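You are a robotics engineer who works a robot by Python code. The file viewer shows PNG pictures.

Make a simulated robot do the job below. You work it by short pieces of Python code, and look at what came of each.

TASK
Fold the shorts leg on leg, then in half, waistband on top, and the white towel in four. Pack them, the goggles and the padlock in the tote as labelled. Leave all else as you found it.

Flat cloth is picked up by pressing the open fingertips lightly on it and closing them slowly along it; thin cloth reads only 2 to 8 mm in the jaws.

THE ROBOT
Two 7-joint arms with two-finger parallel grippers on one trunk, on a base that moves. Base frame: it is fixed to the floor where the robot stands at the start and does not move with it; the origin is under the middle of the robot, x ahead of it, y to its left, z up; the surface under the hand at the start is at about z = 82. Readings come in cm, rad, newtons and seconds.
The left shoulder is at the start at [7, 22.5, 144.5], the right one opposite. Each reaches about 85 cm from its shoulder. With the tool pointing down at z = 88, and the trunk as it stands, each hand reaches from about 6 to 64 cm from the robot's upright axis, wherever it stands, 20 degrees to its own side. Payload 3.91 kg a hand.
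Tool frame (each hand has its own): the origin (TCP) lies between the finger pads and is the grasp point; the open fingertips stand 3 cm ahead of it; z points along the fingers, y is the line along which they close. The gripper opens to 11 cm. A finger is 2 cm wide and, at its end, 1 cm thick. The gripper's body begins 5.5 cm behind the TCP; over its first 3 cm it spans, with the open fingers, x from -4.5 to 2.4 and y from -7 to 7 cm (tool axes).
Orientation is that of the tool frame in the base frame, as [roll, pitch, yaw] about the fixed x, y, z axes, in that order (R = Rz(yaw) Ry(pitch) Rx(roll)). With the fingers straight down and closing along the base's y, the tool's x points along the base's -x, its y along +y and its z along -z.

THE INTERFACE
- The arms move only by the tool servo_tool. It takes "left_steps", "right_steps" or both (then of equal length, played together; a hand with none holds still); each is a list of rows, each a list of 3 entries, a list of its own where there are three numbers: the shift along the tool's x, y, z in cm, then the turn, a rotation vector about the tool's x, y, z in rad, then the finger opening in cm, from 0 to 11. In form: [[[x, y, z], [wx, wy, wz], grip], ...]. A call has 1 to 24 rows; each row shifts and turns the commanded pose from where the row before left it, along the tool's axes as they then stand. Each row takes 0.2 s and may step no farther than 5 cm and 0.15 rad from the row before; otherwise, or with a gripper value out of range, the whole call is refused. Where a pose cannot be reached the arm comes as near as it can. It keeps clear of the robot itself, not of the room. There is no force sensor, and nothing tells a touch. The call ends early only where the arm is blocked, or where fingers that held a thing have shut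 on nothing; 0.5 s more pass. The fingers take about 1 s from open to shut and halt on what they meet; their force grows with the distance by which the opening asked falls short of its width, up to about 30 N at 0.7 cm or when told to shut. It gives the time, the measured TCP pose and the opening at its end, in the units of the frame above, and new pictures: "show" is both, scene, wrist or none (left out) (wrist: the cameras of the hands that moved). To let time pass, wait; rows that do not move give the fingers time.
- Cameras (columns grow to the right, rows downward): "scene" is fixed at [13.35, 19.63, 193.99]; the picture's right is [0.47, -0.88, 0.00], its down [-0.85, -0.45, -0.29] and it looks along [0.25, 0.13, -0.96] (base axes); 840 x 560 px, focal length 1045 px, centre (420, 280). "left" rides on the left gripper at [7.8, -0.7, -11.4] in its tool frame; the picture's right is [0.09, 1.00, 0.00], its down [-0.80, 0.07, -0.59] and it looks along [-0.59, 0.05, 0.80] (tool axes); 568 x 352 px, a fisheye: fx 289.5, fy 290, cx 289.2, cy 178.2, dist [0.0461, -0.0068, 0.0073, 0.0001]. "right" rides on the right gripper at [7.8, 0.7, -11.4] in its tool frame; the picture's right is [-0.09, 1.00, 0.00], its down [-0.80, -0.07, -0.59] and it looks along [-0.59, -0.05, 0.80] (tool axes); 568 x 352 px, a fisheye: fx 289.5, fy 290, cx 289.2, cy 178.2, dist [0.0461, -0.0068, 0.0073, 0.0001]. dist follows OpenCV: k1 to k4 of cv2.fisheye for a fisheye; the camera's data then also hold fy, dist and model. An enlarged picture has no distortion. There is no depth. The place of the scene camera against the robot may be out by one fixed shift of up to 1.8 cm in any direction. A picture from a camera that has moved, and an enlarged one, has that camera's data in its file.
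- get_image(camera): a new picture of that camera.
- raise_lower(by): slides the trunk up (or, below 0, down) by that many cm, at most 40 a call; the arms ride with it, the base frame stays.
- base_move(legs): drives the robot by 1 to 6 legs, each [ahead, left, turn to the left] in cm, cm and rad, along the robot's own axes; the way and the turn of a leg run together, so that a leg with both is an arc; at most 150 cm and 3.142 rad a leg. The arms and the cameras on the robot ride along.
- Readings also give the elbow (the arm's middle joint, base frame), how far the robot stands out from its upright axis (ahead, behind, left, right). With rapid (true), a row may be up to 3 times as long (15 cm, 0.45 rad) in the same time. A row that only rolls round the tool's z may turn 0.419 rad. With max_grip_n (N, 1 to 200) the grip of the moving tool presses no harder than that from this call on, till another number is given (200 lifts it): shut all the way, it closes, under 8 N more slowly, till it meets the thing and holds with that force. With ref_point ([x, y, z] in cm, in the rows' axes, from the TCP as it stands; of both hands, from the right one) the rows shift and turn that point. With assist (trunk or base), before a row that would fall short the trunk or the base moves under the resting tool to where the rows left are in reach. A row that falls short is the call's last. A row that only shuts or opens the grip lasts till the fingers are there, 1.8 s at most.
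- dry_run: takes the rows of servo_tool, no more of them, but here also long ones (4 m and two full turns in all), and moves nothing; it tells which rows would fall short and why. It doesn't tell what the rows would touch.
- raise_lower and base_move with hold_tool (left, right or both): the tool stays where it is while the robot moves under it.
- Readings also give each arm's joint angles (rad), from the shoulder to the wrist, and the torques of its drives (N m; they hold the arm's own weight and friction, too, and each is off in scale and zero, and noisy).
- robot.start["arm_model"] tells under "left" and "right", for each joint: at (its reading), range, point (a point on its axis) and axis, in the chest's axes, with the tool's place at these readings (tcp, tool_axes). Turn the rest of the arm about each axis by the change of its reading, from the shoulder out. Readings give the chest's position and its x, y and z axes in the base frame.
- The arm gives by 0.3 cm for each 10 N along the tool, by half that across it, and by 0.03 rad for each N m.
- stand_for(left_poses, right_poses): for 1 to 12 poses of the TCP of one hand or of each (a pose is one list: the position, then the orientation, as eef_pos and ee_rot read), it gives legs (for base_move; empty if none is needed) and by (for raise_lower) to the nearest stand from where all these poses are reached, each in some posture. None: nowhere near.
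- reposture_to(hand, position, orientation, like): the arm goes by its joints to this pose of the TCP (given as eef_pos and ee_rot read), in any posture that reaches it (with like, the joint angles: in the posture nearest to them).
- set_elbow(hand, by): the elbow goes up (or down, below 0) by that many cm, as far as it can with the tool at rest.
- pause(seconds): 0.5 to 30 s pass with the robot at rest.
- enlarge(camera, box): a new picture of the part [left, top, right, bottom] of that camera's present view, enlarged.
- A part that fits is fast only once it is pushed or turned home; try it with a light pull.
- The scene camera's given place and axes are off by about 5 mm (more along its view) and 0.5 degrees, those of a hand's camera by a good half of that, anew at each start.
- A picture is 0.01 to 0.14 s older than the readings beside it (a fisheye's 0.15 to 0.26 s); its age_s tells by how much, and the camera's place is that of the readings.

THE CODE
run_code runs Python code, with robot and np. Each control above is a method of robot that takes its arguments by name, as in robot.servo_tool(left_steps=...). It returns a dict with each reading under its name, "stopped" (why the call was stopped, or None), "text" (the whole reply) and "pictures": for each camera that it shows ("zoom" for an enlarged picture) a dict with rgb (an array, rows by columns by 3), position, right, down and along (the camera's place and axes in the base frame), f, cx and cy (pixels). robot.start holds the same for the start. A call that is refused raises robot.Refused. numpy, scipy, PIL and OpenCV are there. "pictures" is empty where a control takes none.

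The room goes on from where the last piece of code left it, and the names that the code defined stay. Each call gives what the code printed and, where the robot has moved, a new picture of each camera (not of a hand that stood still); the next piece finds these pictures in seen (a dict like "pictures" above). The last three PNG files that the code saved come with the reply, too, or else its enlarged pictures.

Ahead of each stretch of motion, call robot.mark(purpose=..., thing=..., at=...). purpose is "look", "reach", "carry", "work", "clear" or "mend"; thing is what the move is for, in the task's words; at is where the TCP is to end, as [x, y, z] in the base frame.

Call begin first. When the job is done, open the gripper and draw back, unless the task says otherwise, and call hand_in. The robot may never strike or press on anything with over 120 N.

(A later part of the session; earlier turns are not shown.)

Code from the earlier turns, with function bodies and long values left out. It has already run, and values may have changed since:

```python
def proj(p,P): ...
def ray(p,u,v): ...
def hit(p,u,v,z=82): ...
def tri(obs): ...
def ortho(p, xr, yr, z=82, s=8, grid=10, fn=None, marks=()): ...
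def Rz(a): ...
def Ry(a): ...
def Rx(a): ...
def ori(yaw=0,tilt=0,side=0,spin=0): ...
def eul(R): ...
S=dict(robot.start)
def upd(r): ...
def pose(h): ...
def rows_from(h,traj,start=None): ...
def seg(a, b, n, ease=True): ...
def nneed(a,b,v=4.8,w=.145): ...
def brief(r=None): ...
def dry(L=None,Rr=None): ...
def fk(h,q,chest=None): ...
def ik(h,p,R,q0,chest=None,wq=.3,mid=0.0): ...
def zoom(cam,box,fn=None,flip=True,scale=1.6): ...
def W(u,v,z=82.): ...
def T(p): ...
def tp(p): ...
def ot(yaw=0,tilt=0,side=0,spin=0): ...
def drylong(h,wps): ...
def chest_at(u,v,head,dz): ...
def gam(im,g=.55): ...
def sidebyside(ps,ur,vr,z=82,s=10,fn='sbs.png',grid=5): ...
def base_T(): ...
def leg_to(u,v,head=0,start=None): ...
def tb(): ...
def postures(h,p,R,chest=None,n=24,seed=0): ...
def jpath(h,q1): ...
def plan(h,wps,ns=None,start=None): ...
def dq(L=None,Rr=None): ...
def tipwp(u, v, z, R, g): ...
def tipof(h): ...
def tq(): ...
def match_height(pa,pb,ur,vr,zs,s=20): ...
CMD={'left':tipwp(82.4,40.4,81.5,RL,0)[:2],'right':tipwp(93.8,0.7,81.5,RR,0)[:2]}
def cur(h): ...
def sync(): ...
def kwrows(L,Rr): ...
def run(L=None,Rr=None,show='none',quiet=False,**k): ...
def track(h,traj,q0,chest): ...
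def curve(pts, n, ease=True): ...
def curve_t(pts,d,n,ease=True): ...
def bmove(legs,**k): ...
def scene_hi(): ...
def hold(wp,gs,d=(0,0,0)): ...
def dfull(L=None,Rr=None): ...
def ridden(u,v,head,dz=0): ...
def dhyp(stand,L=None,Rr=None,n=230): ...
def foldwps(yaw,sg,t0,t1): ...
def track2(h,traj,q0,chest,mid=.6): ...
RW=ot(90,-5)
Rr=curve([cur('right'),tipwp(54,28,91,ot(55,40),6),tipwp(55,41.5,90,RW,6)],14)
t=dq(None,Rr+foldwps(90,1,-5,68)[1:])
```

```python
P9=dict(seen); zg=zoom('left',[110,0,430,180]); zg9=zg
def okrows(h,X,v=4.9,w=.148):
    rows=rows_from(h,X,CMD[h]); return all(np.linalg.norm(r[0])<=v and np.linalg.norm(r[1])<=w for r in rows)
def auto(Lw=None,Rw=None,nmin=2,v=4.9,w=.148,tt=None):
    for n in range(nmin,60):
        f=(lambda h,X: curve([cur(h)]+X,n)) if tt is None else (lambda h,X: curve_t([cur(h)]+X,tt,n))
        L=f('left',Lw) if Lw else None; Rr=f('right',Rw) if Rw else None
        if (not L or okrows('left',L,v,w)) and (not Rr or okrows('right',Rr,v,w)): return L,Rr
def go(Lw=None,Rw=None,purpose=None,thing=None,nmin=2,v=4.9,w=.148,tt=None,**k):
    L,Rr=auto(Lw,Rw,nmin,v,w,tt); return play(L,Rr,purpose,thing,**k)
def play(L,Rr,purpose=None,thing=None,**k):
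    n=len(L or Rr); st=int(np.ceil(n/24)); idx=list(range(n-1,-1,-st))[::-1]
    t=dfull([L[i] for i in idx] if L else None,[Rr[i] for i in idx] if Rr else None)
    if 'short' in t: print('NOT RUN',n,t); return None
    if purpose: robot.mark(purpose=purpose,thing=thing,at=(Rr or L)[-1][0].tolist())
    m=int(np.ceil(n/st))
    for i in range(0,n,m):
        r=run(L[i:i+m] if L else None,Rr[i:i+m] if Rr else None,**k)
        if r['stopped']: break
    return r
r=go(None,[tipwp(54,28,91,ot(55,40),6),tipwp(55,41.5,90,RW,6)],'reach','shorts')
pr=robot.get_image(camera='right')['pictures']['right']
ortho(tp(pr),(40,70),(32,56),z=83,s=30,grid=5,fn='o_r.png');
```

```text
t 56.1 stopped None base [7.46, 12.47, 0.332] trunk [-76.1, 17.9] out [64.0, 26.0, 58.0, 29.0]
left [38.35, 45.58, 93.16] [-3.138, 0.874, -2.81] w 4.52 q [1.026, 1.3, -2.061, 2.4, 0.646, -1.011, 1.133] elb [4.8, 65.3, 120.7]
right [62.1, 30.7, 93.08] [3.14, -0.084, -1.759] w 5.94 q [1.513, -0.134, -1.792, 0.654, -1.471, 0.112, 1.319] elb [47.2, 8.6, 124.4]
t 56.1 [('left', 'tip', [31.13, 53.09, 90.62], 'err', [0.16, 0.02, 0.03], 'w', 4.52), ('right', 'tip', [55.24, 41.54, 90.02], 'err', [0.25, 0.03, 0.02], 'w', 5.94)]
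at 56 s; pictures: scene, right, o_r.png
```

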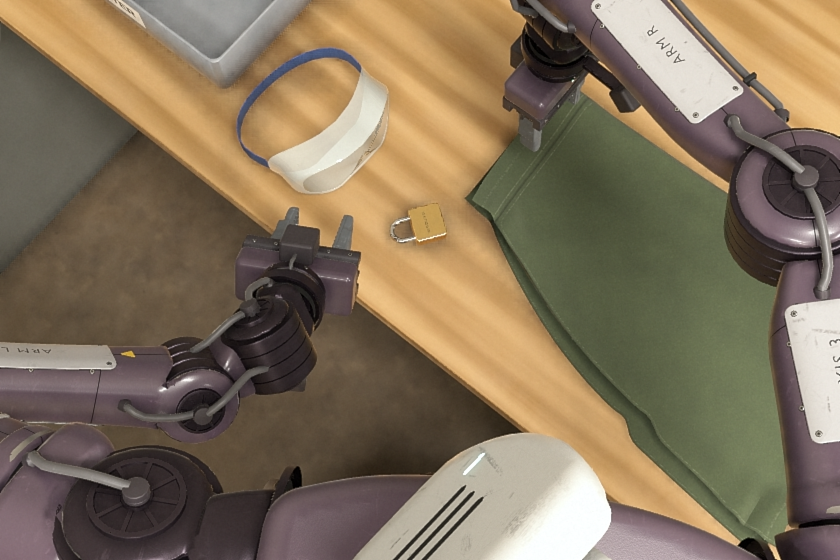

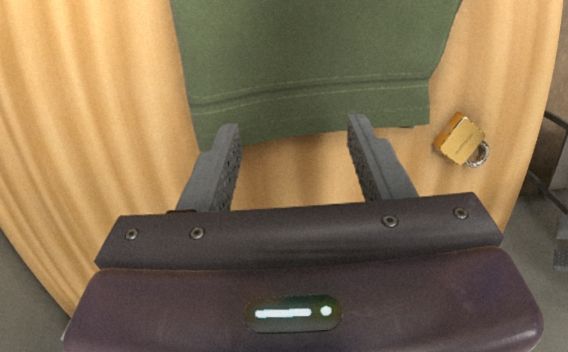

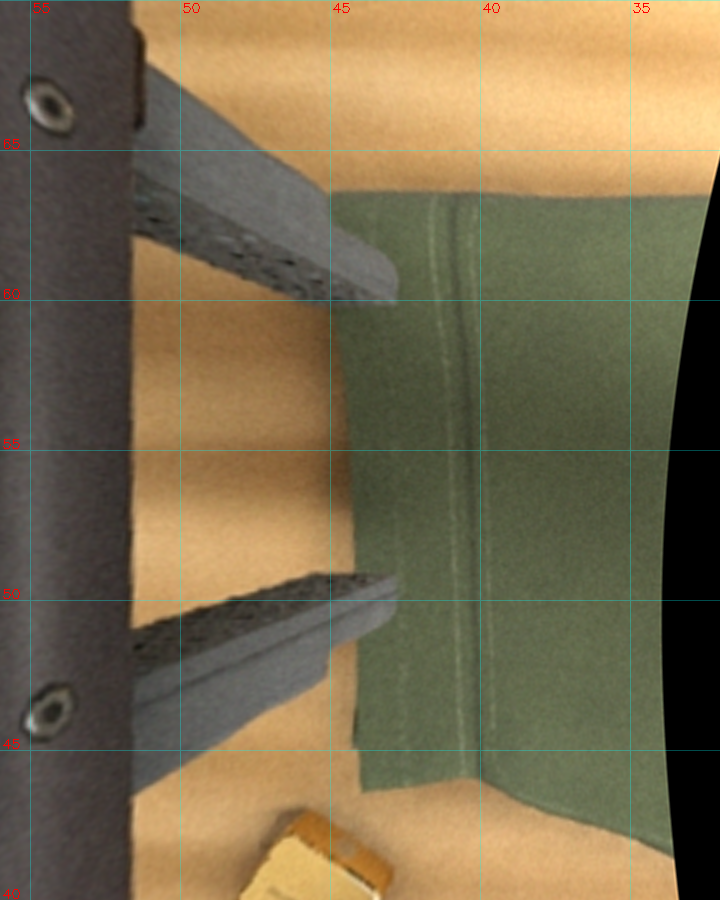

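```python
def closing(wp,g0,g1=1.7,step=.4,dz=-.012):
    gs=list(np.arange(g0-step,g1-.01,-step))+[0,0,0]
    return [(wp[0]+np.array([0,0,dz*(i+1)]),wp[1],float(g)) for i,g in enumerate(gs)]
a=tipwp(53,42.1,81.9,RW,6.5)
Rr=plan('right',[tipwp(53,42.1,84,RW,6.5),a],[3,3])
robot.mark(purpose='reach',thing='shorts',at=a[0].tolist())
tq(); r=play(None,Rr); tq()
if r:
    robot.mark(purpose='work',thing='shorts',at=a[0].tolist())
    r=run(None,closing(a,6.5,2.1)); tq(); zr=zoom('right',[180,40,400,200],'z2.png')
```

```text
left tip [31.13 53.09 90.62] w 4.52 tau [5.45, 5.74, 3.17, 5.77, 1.09, 0.42, 0.17]
right tip [55.24 41.54 90.02] w 5.94 tau [19.39, -1.16, 3.47, -1.02, -0.17, 0.05, -0.09]
t 57.8 stopped None base [7.45, 12.47, 0.332] trunk [-76.1, 17.9] out [63.0, 26.0, 58.0, 29.0]
left [38.16, 45.6, 93.14] [-3.136, 0.876, -2.81] w 4.52 q [1.026, 1.297, -2.059, 2.393, 0.639, -1.009, 1.14] elb [4.9, 65.3, 120.7]
right [60.16, 31.79, 85.56] [3.142, -0.089, -1.759] w 6.47 q [1.41, -0.26, -2.061, 0.529, -1.286, 0.281, 1.381] elb [44.8, 11.4, 121.1]
t 57.8 [('left', 'tip', [30.95, 53.07, 90.6], 'err', [-0.03, 0.0, 0.01], 'w', 4.52), ('right', 'tip', [53.14, 42.23, 82.5], 'err', [0.14, 0.14, 0.6], 'w', 6.47)]
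left tip [30.95 53.07 90.6 ] w 4.52 tau [6.21, 4.52, 3.93, 5.19, 1.1, 0.33, 0.13]
right tip [53.14 42.23 82.5 ] w 6.47 tau [12.19, -1.66, 1.03, -2.15, 0.83, -0.27, -0.14]
t 61.4 stopped None base [7.45, 12.47, 0.332] trunk [-76.1, 17.9] out [63.0, 26.0, 58.0, 29.0]
left [38.2, 45.62, 93.16] [-3.136, 0.876, -2.81] w 4.52 q [1.026, 1.297, -2.059, 2.395, 0.635, -1.011, 1.141] elb [4.8, 65.3, 120.7]
right [60.22, 31.84, 85.58] [-3.135, -0.084, -1.763] w 1.1 q [1.412, -0.248, -2.046, 0.552, -1.283, 0.257, 1.393] elb [45.0, 11.2, 121.2]
t 61.4 [('left', 'tip', [30.98, 53.1, 90.62], 'err', [0.0, 0.03, 0.03], 'w', 4.52), ('right', 'tip', [53.21, 42.31, 82.52], 'err', [0.19, 0.2, 0.79], 'w', 1.1)]
left tip [30.98 53.1  90.62] w 4.52 tau [5.66, 5.32, 3.21, 5.66, 1.14, 0.34, 0.13]
right tip [53.21 42.31 82.52] w 1.1 tau [10.97, -1.01, 1.26, -1.16, 0.51, 0.0, -0.06]
at 61 s; pictures: scene, right, z2.png
```

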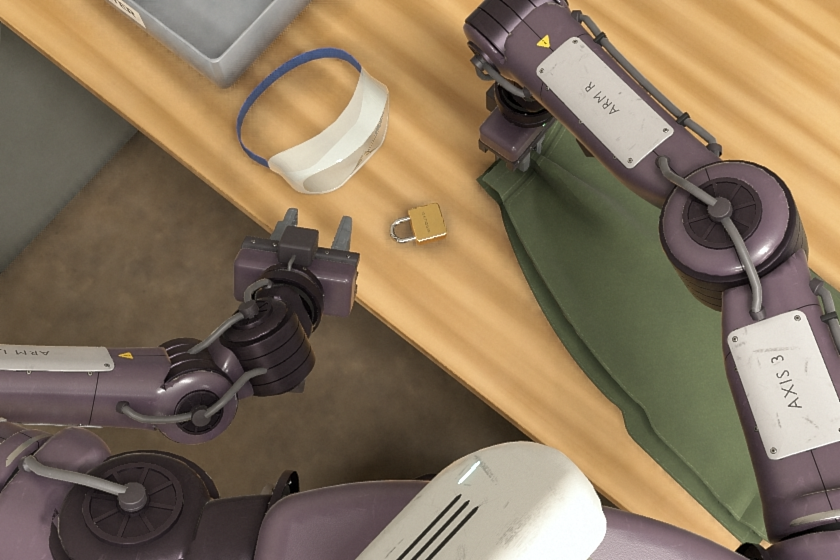

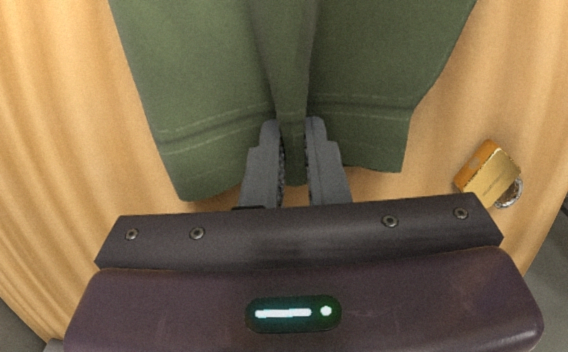

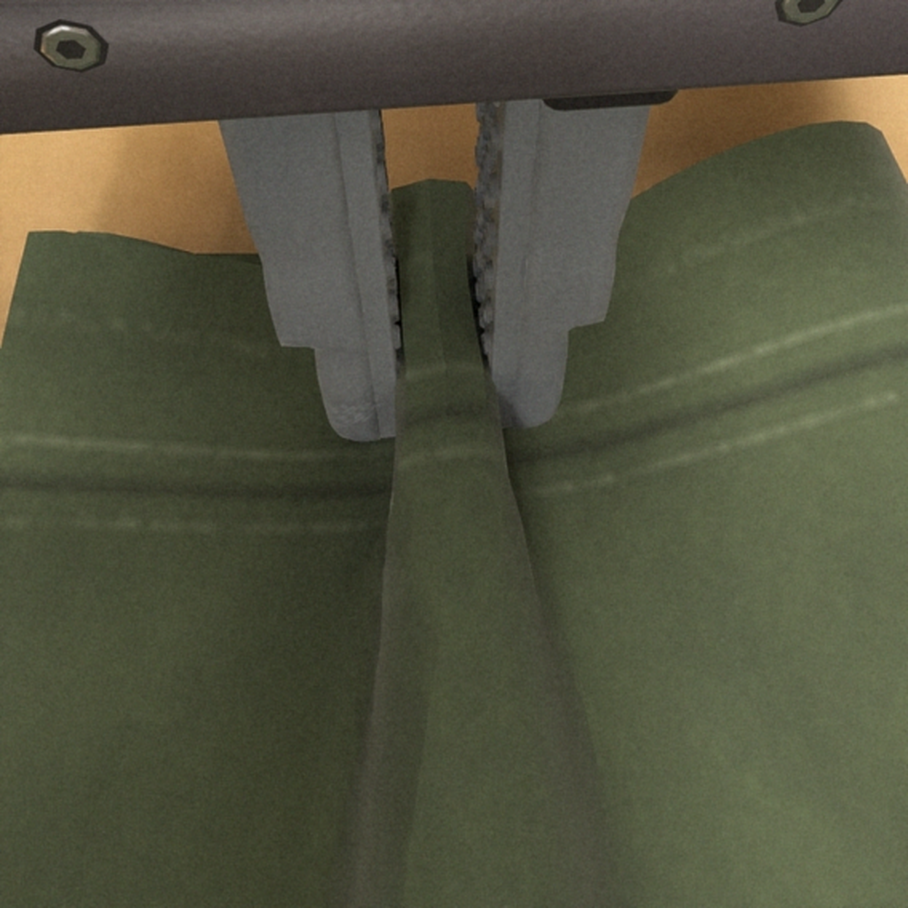

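```python
Rw=[tipwp(53,40,86.5,ot(90,8),0),tipwp(53,35,92.5,ot(90,28),0),tipwp(53,28,97,ot(90,50),0),tipwp(53,20,99,ot(90,68),0)]
rest=[tipwp(53,12,96,ot(90,80),0),tipwp(53,5,90,ot(90,74),0),tipwp(53,-4,92,ot(90,55),0)]
print(dq(None,Rw+rest))
r=go(None,Rw,'work','shorts',nmin=13)
zl=zoom('left',[0,0,260,180],'z1.png')
```

```text
every row is in reach
t 65.1 stopped None base [7.46, 12.47, 0.332] trunk [-76.1, 17.9] out [46.0, 26.0, 58.0, 59.0]
left [38.31, 45.52, 93.15] [-3.138, 0.874, -2.812] w 4.52 q [1.03, 1.306, -2.056, 2.4, 0.625, -1.009, 1.148] elb [4.7, 65.3, 120.7]
right [55.39, 6.91, 100.87] [3.136, 1.189, -1.765] w 1.04 q [1.19, 1.604, -1.761, 2.135, -0.075, 0.405, 1.049] elb [31.9, -34.8, 125.7]
t 65.1 [('left', 'tip', [31.11, 53.02, 90.61], 'err', [0.13, -0.05, 0.02], 'w', 4.52), ('right', 'tip', [53.11, 19.95, 99.01], 'err', [0.11, -0.05, 0.0], 'w', 1.04)]
at 65 s; pictures: scene, right, z1.png
```

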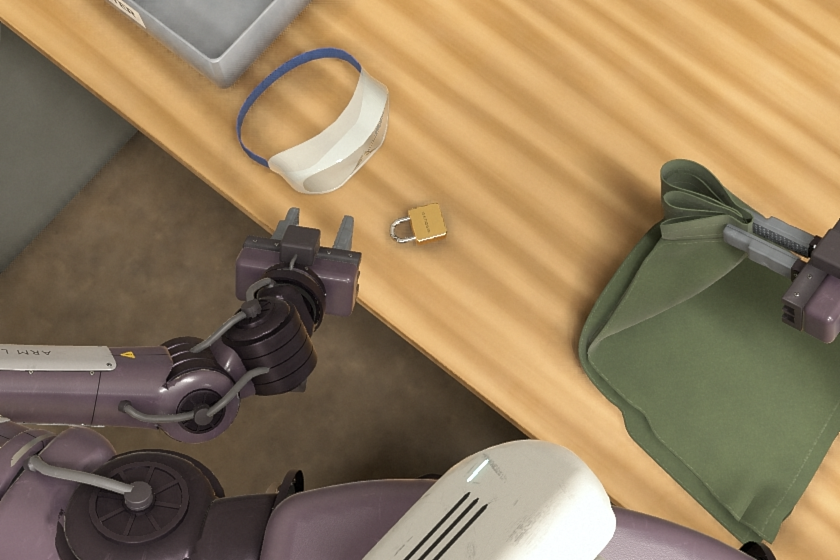

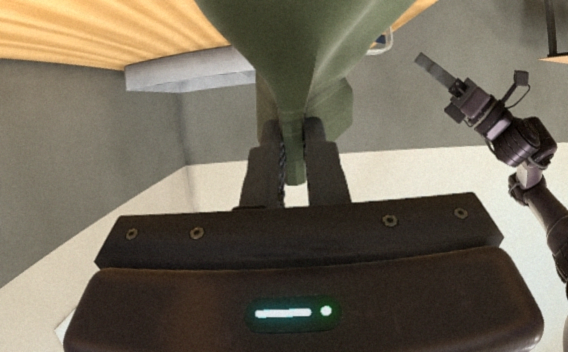

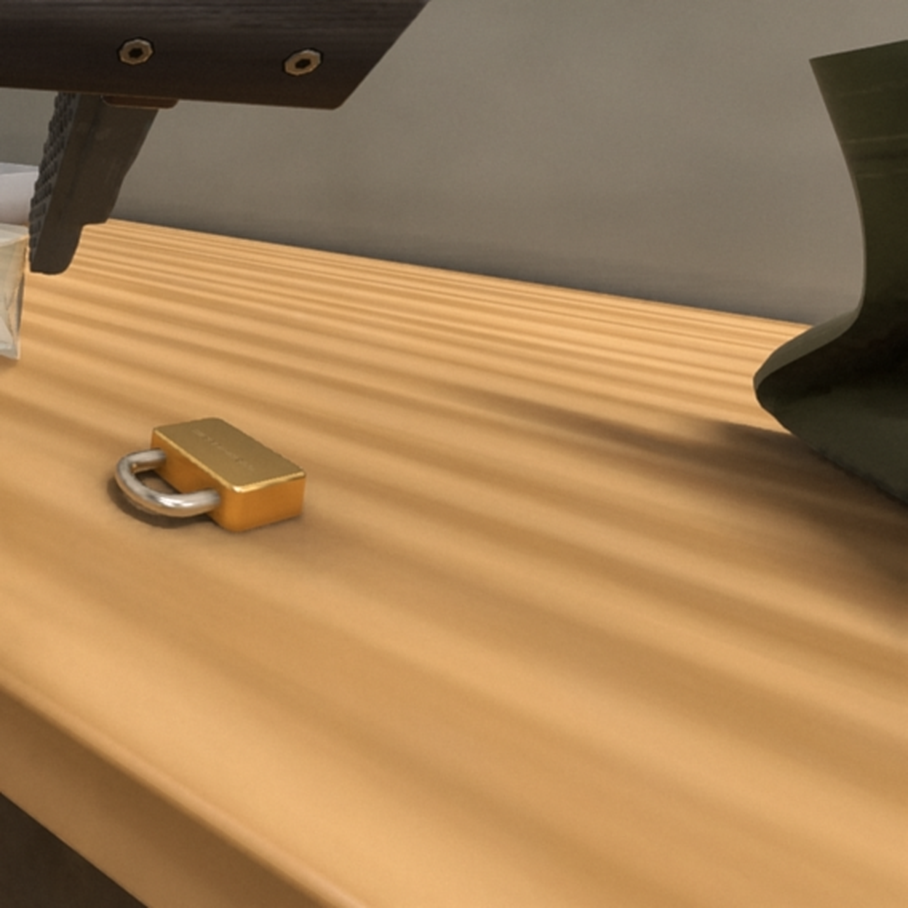

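```python
Rw=[tipwp(53,12,96.5,ot(90,84),0),tipwp(53,5.5,90.8,ot(90,77),0)]
r=go(None,Rw,'work','shorts',nmin=8)
P10=robot.get_image(camera='scene')['pictures']
sidebyside([P9['scene'],P10['scene']],(25,75),(-10,52),z=82.5,s=12)
zs_=zoom('scene',[560,180,840,560],'z1.png',scale=1.2)
```

```text
t 67.5 stopped None base [7.46, 12.47, 0.332] trunk [-76.1, 17.9] out [43.0, 26.0, 58.0, 58.0]
left [38.32, 45.49, 93.15] [-3.14, 0.874, -2.812] w 4.52 q [1.03, 1.306, -2.056, 2.398, 0.621, -1.009, 1.15] elb [4.7, 65.3, 120.7]
right [52.63, -7.44, 92.26] [3.14, 1.344, -1.761] w 1.04 q [0.935, 1.621, -2.005, 1.765, 0.499, 0.892, 1.031] elb [31.0, -35.1, 125.6]
t 67.5 [('left', 'tip', [31.12, 53.0, 90.61], 'err', [0.15, -0.07, 0.02], 'w', 4.52), ('right', 'tip', [53.09, 5.48, 90.81], 'err', [0.09, -0.02, 0.01], 'w', 1.04)]
at 68 s; pictures: scene, right, sbs.png, z1.png
```

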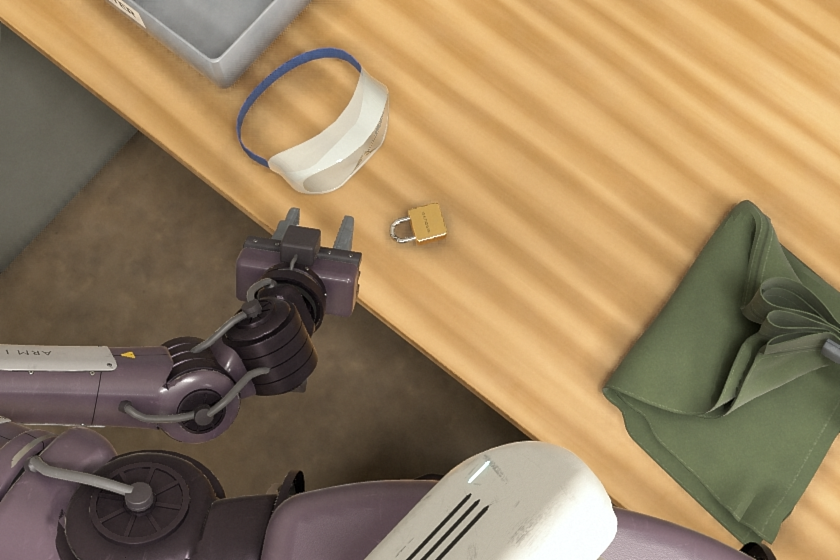

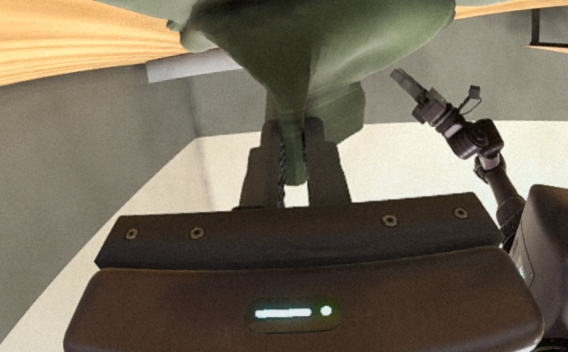

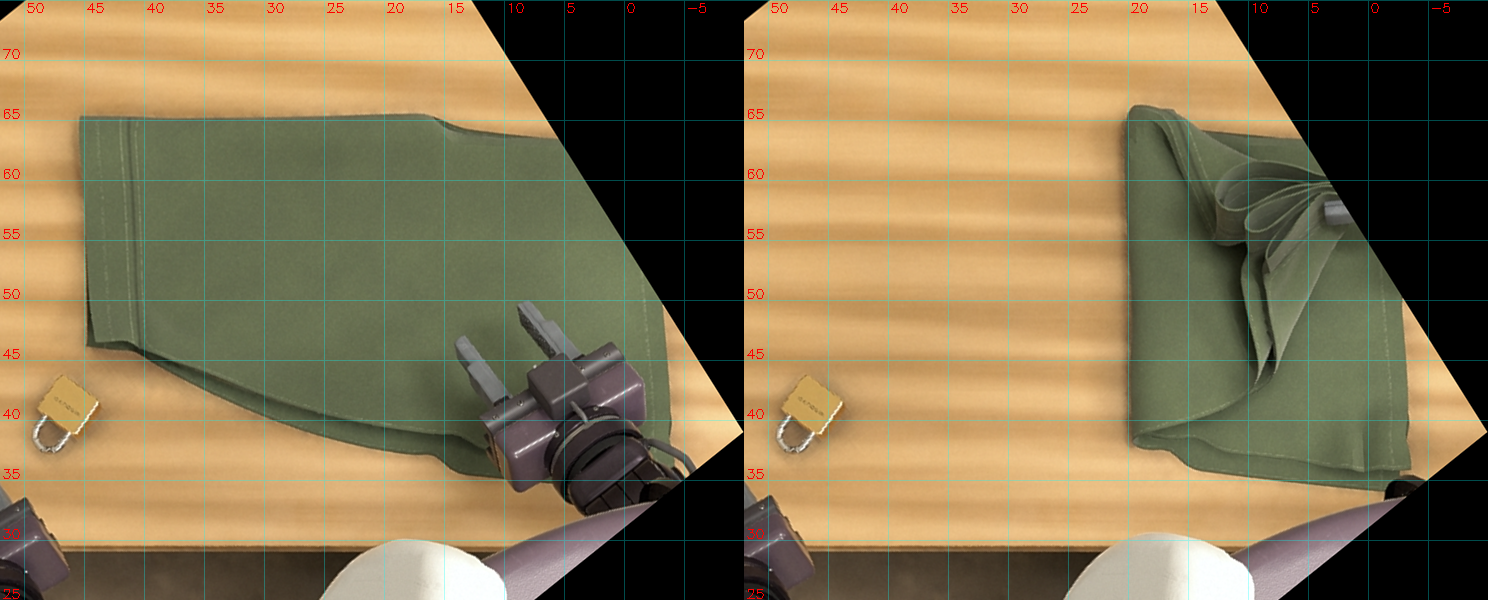

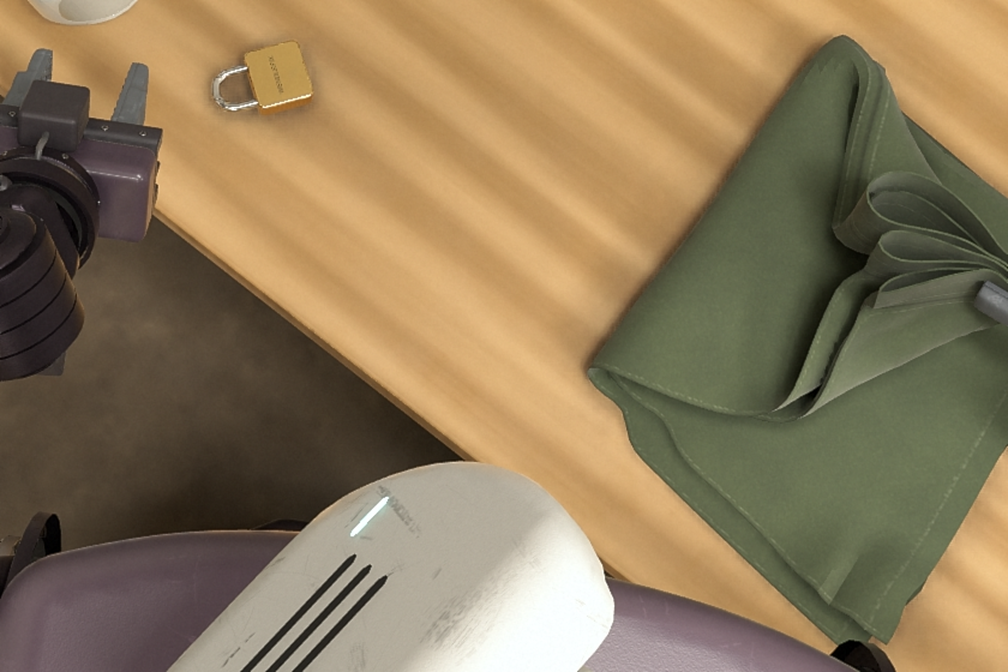

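```python
for yaw,tl in [(-90,30),(-70,35),(-60,40),(-45,45)]:
    Lw=[tipwp(44,36,93,ot(yaw/3,45),4.5),tipwp(51,20,89,ot(yaw,tl),4.5),tipwp(52,17,83.2,ot(yaw,tl),4.5)]
    print(yaw,tl,dq(Lw,None))
print(dq(None,[tipwp(53,0.5,87.7,ot(90,69),0),tipwp(53,-8,92,ot(90,55),8)]))
```

```text
-90 30 every row is in reach
-70 35 every row is in reach
-60 40 every row is in reach
-45 45 every row is in reach
every row is in reach
at 68 s; pictures: scene
```

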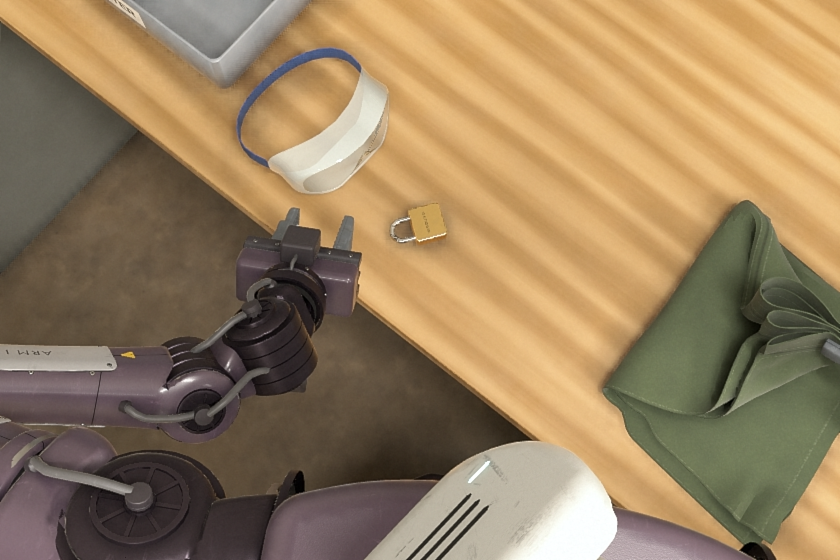

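```python
RH=ot(-85,30)
L,_=auto([tipwp(44,36,93,ot(-30,42),5),tipwp(51,19.5,89,RH,6),tipwp(51.5,16.3,85.6,RH,6)],None)
L+=seg(L[-1],tipwp(51.5,16.2,82.7,RH,6),4)
r=play(L,None,'reach','shorts'); tq()
zl=zoom('left',[120,0,460,200],'z1.png')
```

```text
t 72.6 stopped None base [7.45, 12.48, 0.332] trunk [-76.1, 17.9] out [52.0, 26.0, 28.0, 58.0]
left [53.93, 7.69, 85.95] [3.14, 0.524, 1.471] w 5.83 q [1.377, -0.131, -1.936, 1.105, -0.78, 0.319, 0.895] elb [35.8, 39.9, 120.2]
right [52.66, -7.43, 92.31] [-3.14, 1.344, -1.759] w 1.04 q [0.934, 1.62, -2.005, 1.765, 0.499, 0.888, 1.028] elb [31.0, -35.1, 125.7]
t 72.6 [('left', 'tip', [51.67, 16.16, 82.95], 'err', [0.16, -0.04, 0.25], 'w', 5.83), ('right', 'tip', [53.12, 5.49, 90.86], 'err', [0.12, -0.01, 0.06], 'w', 1.04)]
left tip [51.67 16.16 82.95] w 5.83 tau [12.41, -0.54, 3.11, -0.01, 0.39, -0.06, 0.06]
right tip [53.12  5.49 90.86] w 1.04 tau [4.69, 7.49, 4.4, 1.27, 1.52, 0.54, 0.01]
at 73 s; pictures: scene, left, z1.png
```

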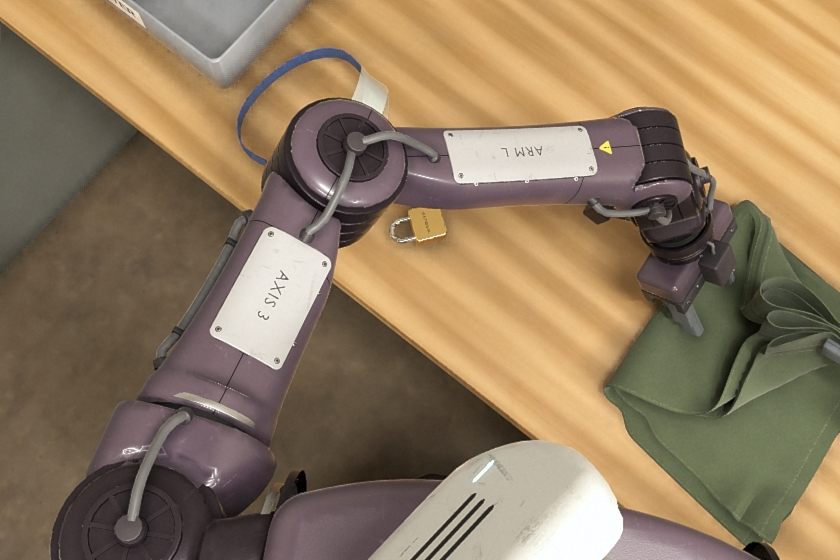

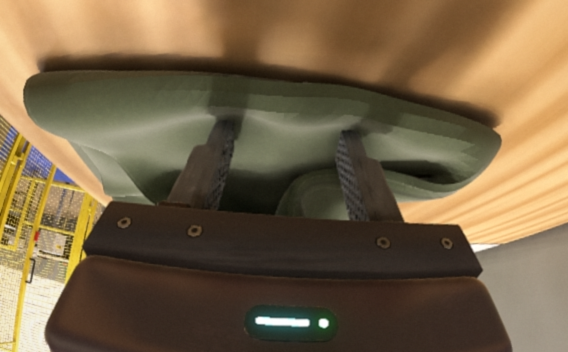

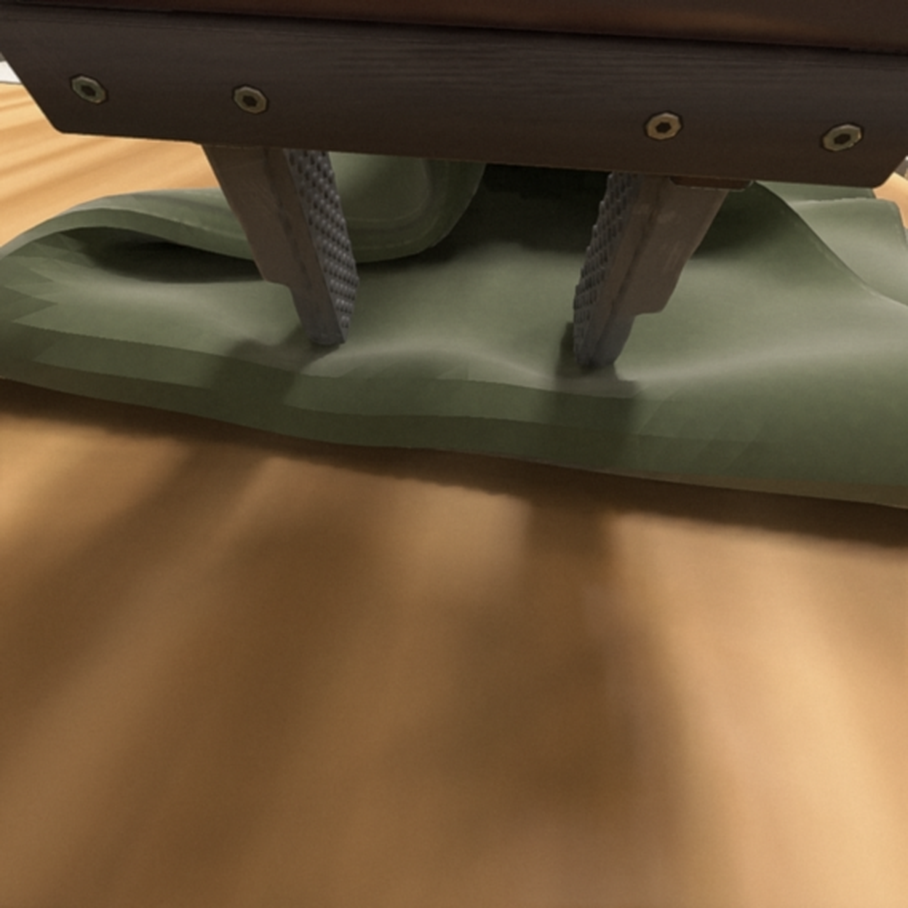

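```python
Rr=seg(cur('right'),tipwp(53.3,0.3,88,ot(90,70),0),6); L=seg(cur('left'),(CMD['left'][0]+[0,0,-.25],CMD['left'][1],6),1); L=L*6
r=play(L,Rr,'work','shorts'); tq()
zs_=zoom('scene',[560,180,840,560],'z1.png',scale=1.2)
```

```text
t 74.4 stopped None base [7.46, 12.47, 0.332] trunk [-76.1, 17.9] out [52.0, 26.0, 28.0, 59.0]
left [53.9, 7.15, 85.91] [3.136, 0.539, 1.463] w 6.03 q [1.37, -0.134, -1.932, 1.101, -0.768, 0.323, 0.887] elb [35.8, 39.7, 120.0]
right [52.03, -12.08, 89.82] [-3.14, 1.232, -1.756] w 1.01 q [0.899, 1.655, -1.988, 1.693, 0.403, 0.932, 0.956] elb [30.2, -35.4, 126.4]
t 74.4 [('left', 'tip', [51.75, 15.59, 82.92], 'err', [0.24, -0.57, 0.46], 'w', 6.03), ('right', 'tip', [53.37, 0.71, 88.07], 'err', [0.07, 0.4, 0.04], 'w', 1.01)]
left tip [51.75 15.59 82.92] w 6.03 tau [11.46, 4.26, -0.91, -1.32, -1.76, -1.16, 0.24]
right tip [53.37  0.71 88.07] w 1.01 tau [3.26, 11.58, 3.2, -3.21, 1.16, 0.33, -0.01]
at 75 s; pictures: scene, right, left, z1.png
```

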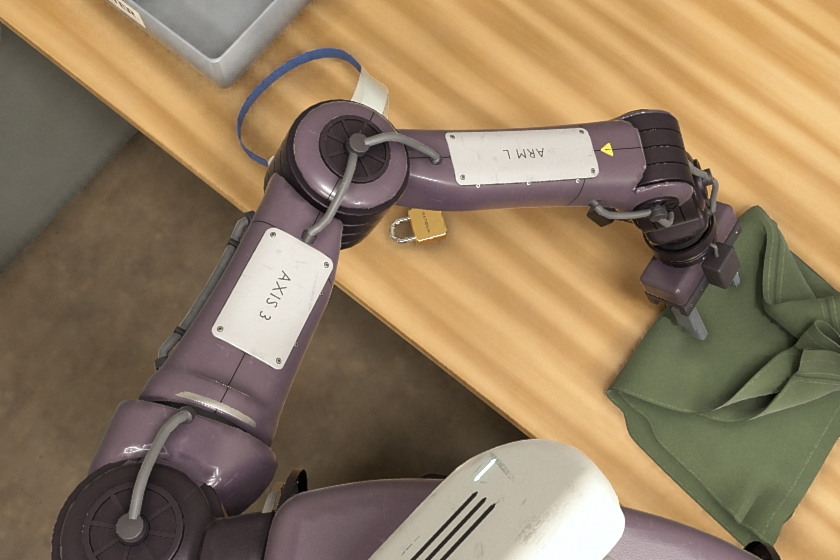

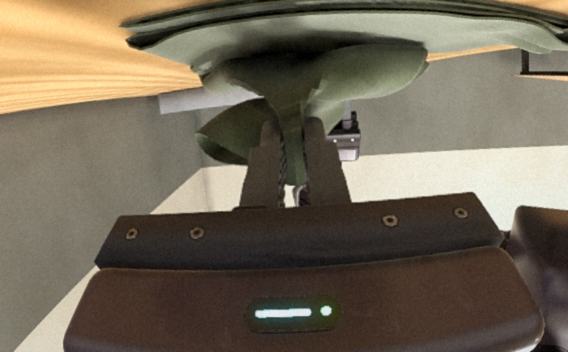

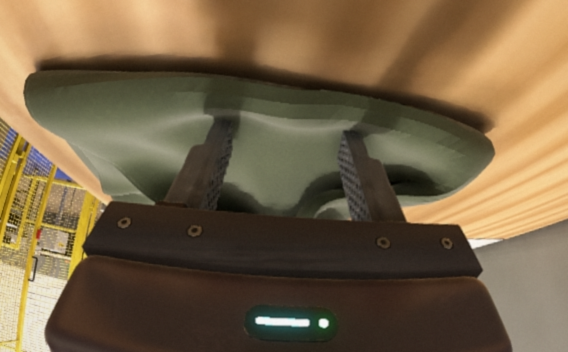

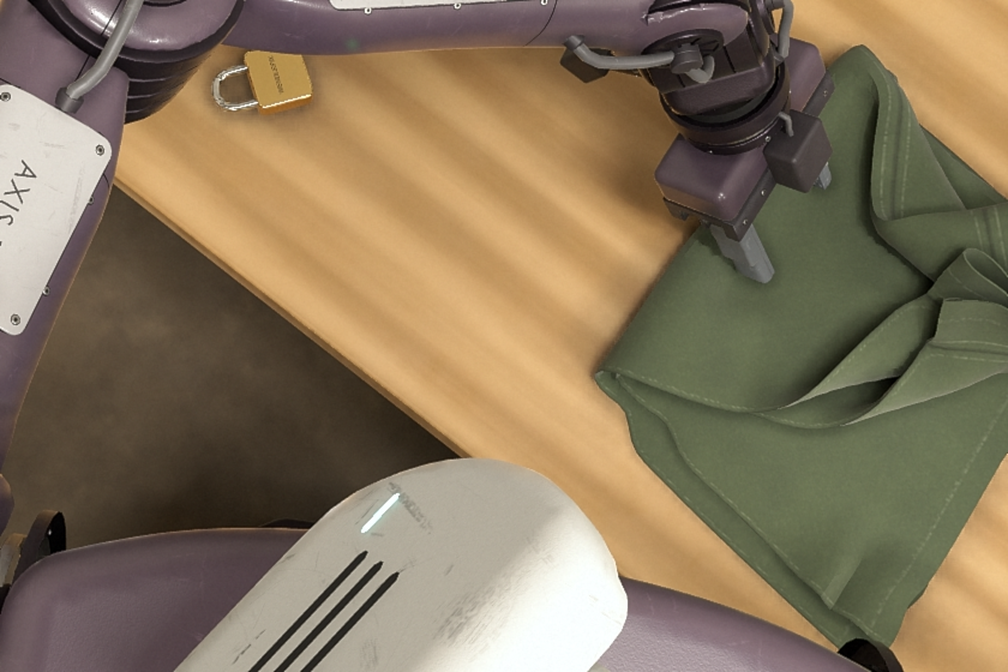

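```python
a=cur('right')
Rr=[(a[0]+W(0,.2*(i+1),.05*(i+1)),a[1],g) for i,g in enumerate([1.8,3,4.5,6,7.5])]
Rr+=seg(Rr[-1],tipwp(53,-10,91,ot(90,58),8),7)
r=play(None,Rr,'clear','shorts')
zs_=zoom('scene',[560,180,840,560],'z1.png',scale=1.2)
```

```text
t 77.8 stopped None base [7.46, 12.47, 0.332] trunk [-76.1, 17.9] out [52.0, 26.0, 28.0, 66.0]
left [53.9, 7.33, 85.88] [3.136, 0.534, 1.47] w 5.92 q [1.372, -0.131, -1.93, 1.103, -0.773, 0.319, 0.89] elb [35.8, 39.9, 120.0]
right [49.83, -22.33, 93.38] [3.138, 1.012, -1.766] w 7.95 q [0.853, 1.934, -1.777, 1.726, -0.084, 1.019, 0.698] elb [24.3, -36.0, 132.0]
t 77.8 [('left', 'tip', [51.72, 15.78, 82.89], 'err', [0.2, -0.39, 0.43], 'w', 5.92), ('right', 'tip', [53.14, -10.05, 91.11], 'err', [0.13, -0.05, 0.11], 'w', 7.95)]
at 78 s; pictures: scene, right, z1.png
```

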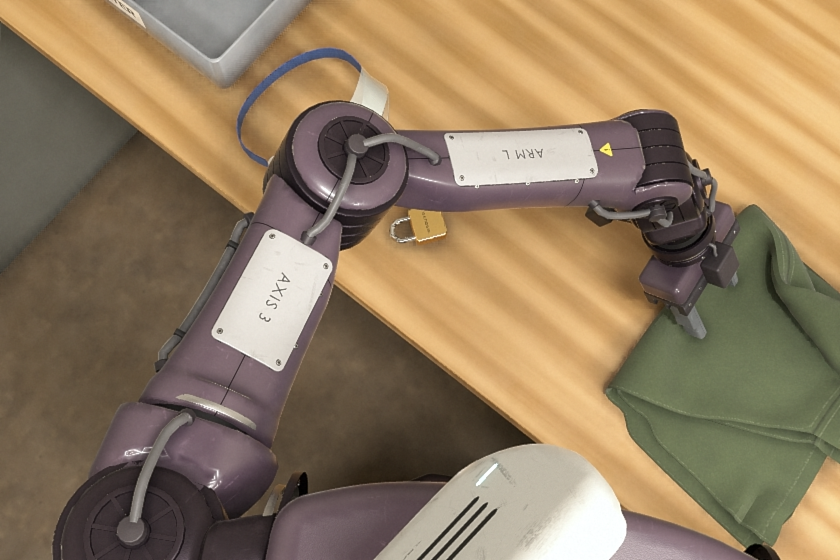

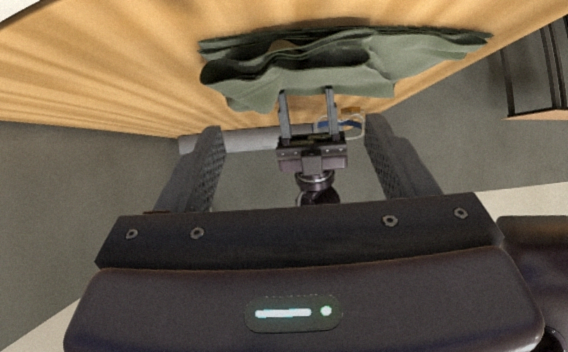

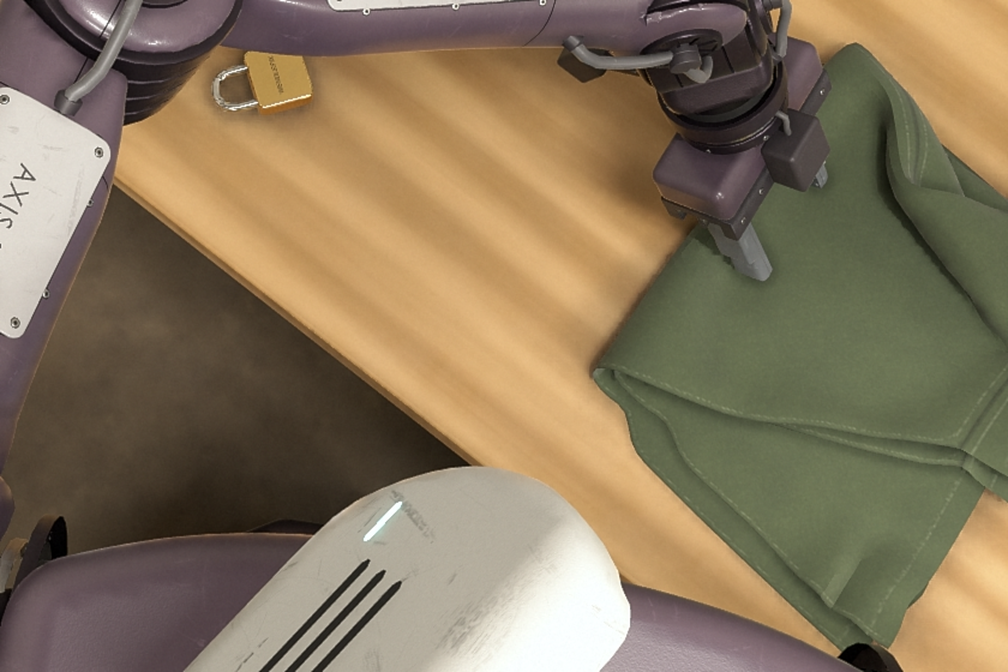

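```python
P11=dict(seen); P11['left']=robot.get_image(camera='left')['pictures']['left']
z1=zoom('right',[170,0,400,140],'z1.png')
z2=zoom('scene',[700,180,840,400],'z2.png',scale=1.1)
ortho(tp(P11['scene']),(25,75),(-10,30),z=83.5,s=18,grid=5,fn='o_s.png');
```

```text
at 78 s; pictures: z1.png, z2.png, o_s.png
```

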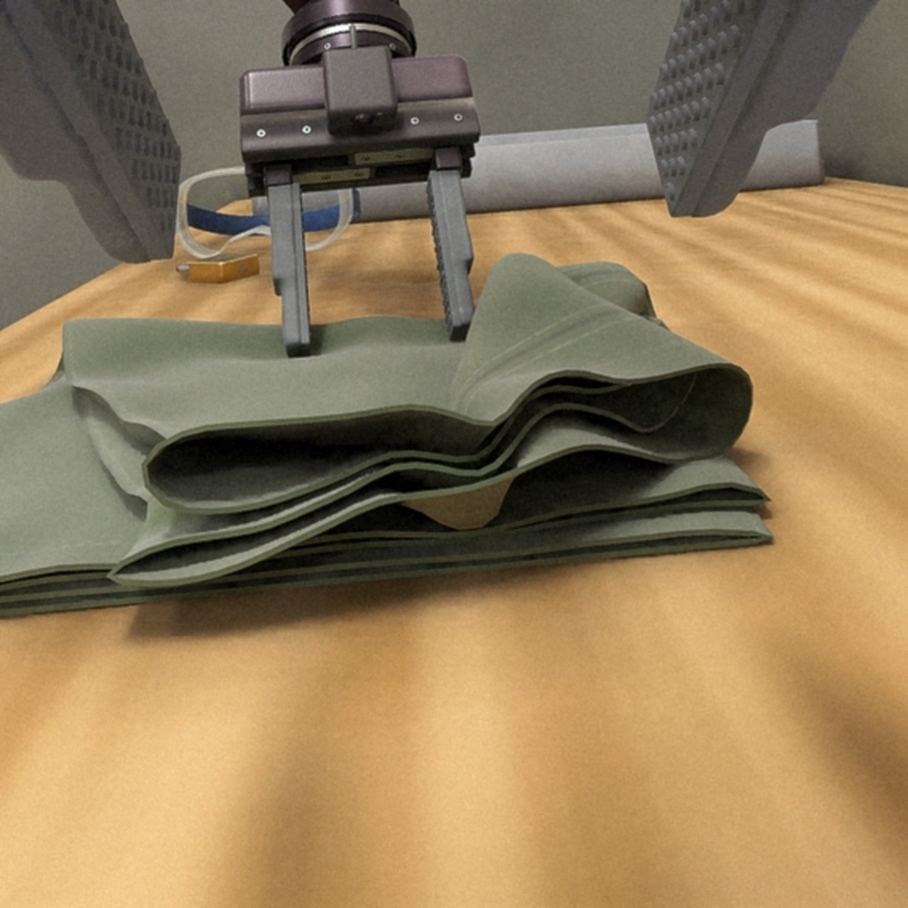

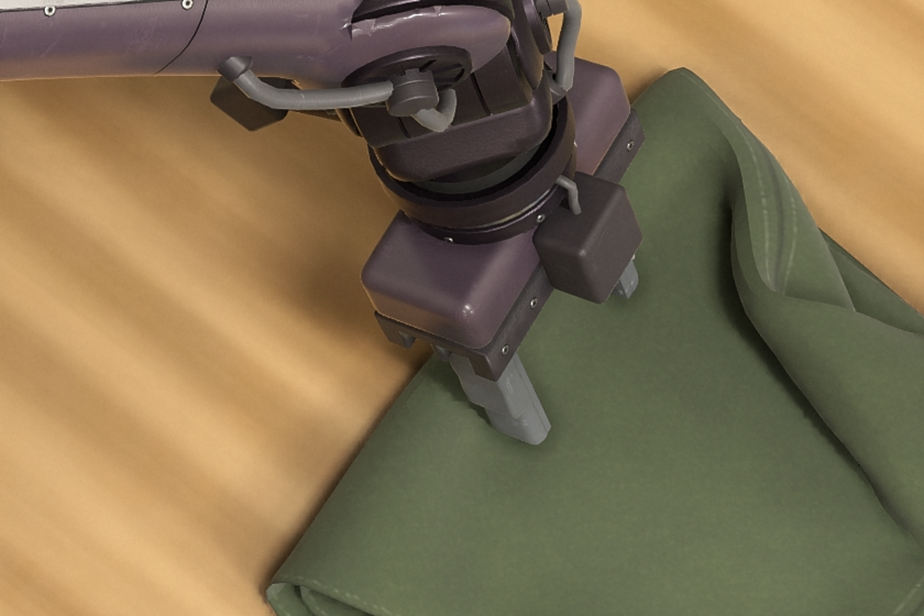

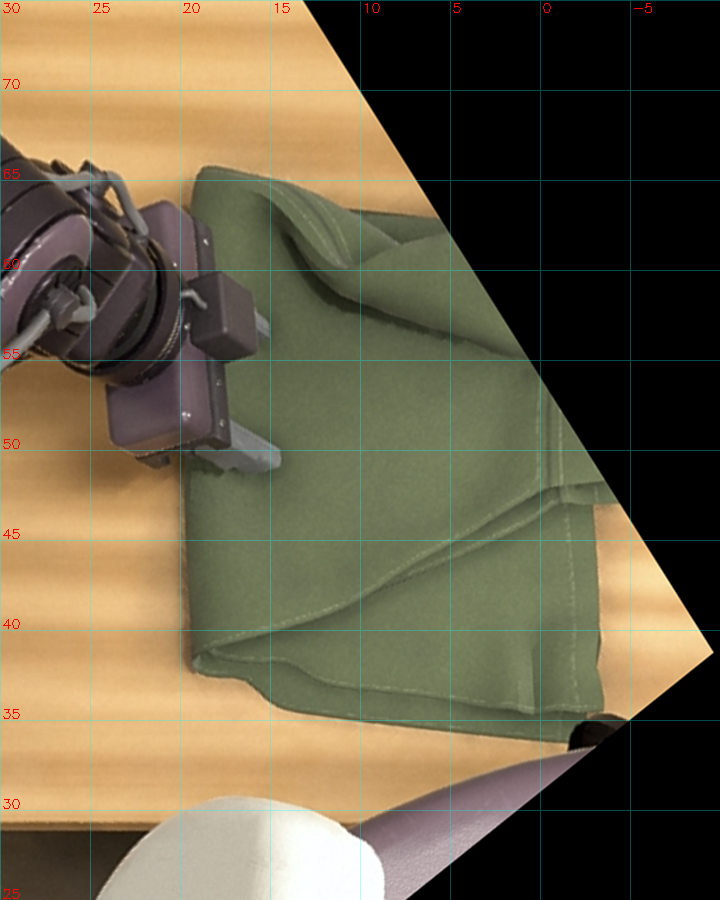

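```python
def zpx(z,x,y,scale=1.6,flip=True):
    h,w=z['rgb'].shape[:2]; x=(x+.5)/scale-.5; y=(y+.5)/scale-.5
    return (w-1-x,h-1-y) if flip else (x,y)
def hitv(p,u,v,val,ax=1):
    q=tp(p); d=ray(q,u,v); return q['position']+d*(val-q['position'][ax])/d[ax]
print(T(z1['position']))
for nm,(x,y) in dict(hemfar=(773,540),hemfar_top=(768,497),tubeend=(752,395),tubetop=(720,362),tubebot=(690,462),under55=(560,460),under52=(450,498),nearc=(112,575),neartop=(146,465),valley=(480,425),peak=(515,255),shadow=(135,635)).items():
    px=zpx(z1,x,y); print(nm,[np.round(hitv(z1,*px,vv),1).tolist() for vv in((-3.3,-4.5,-5.5) if nm!='peak' else (8,10,12))])
print(np.round(T(tri([(z1,*zpx(z1,515,255)),(z2,*zpx(z2,770,288,1.1,False))])[0]),1))
print(np.round(T(tri([(z1,*zpx(z1,112,575)),(P11['scene'],838,472)])[0]),1))
```

```text
[ 52.52445606 -26.38525376  92.78      ]
hemfar [[60.9, -3.3, 82.1], [60.4, -4.5, 82.6], [60.1, -5.5, 83.1]]
hemfar_top [[60.8, -3.3, 83.0], [60.4, -4.5, 83.6], [60.1, -5.5, 84.0]]
tubeend [[60.7, -3.3, 85.4], [60.3, -4.5, 85.8], [59.9, -5.5, 86.1]]
tubetop [[60.0, -3.3, 86.3], [59.6, -4.5, 86.6], [59.3, -5.5, 86.9]]
tubebot [[59.1, -3.3, 84.0], [58.7, -4.5, 84.5], [58.4, -5.5, 84.9]]
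under55 [[56.0, -3.3, 84.4], [55.8, -4.5, 84.8], [55.7, -5.5, 85.2]]
under52 [[53.4, -3.3, 83.8], [53.3, -4.5, 84.2], [53.3, -5.5, 84.6]]
nearc [[45.6, -3.3, 82.8], [45.9, -4.5, 83.3], [46.2, -5.5, 83.8]]
neartop [[46.5, -3.3, 85.2], [46.8, -4.5, 85.6], [47.0, -5.5, 85.9]]
valley [[54.2, -3.3, 85.3], [54.1, -4.5, 85.7], [54.0, -5.5, 86.0]]
peak [[56.7, 8.0, 87.4], [56.9, 10.0, 87.1], [57.2, 12.0, 86.8]]
shadow [[46.0, -3.3, 81.5], [46.3, -4.5, 82.0], [46.6, -5.5, 82.5]]
[57.7 11.3 87.2]
[46.1 -4.8 83.5]
at 78 s; pictures: none, as the robot has not moved
```

```python
def lowwp(u,v,z,R,g):
    # pose with the lowest outer fingertip corner (closing axis steep) at u,v,z
    y=R[:,1]*(-np.sign(R[2,1]))
    return (W(u,v,z)-y*(g/2+1)-3*R[:,2],R,g)
for spin in (90,-90):
    Rc=ot(90,62,0,spin); a=lowwp(58.2,-8,83.3,Rc,4.5); b=lowwp(58.2,-2.6,83.2,Rc,4.5)
    print(spin,np.round(T(Rc[:,0]),2),dq(None,[a,b,(b[0]+W(4,-1,0),Rc,0),(b[0]+W(4,-9,4),Rc,0)]))
Rc=ot(90,62,0,90); a=lowwp(58.2,-8,83.3,Rc,4.5)
mid=(a[0]+W(-1,-1.5,4),ot(90,60,0,70),5)
r=go(None,[mid,a],'mend','shorts')
z1=zoom('right',[170,0,420,200],'z1.png')
```

```text
90 [ 1.  0. -0.] every row is in reach
-90 [-1. -0. -0.] every row is in reach
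t 81.4 stopped None base [7.46, 12.47, 0.332] trunk [-76.1, 17.9] out [52.0, 26.0, 28.0, 66.0]
left [53.9, 7.33, 85.88] [3.136, 0.534, 1.47] w 5.92 q [1.372, -0.129, -1.93, 1.107, -0.773, 0.318, 0.892] elb [35.8, 39.9, 120.0]
right [55.57, -19.93, 87.64] [-2.056, -0.004, -0.19] w 4.44 q [0.572, 1.618, -1.628, 1.449, 0.305, 1.033, -0.611] elb [31.5, -35.0, 125.9]
t 81.4 [('left', 'tip', [51.72, 15.78, 82.89], 'err', [0.2, -0.39, 0.43], 'w', 5.92), ('right', 'tip', [58.33, -6.51, 86.24], 'err', [0.12, -0.04, 0.06], 'w', 4.44)]
at 81 s; pictures: scene, right, z1.png
```

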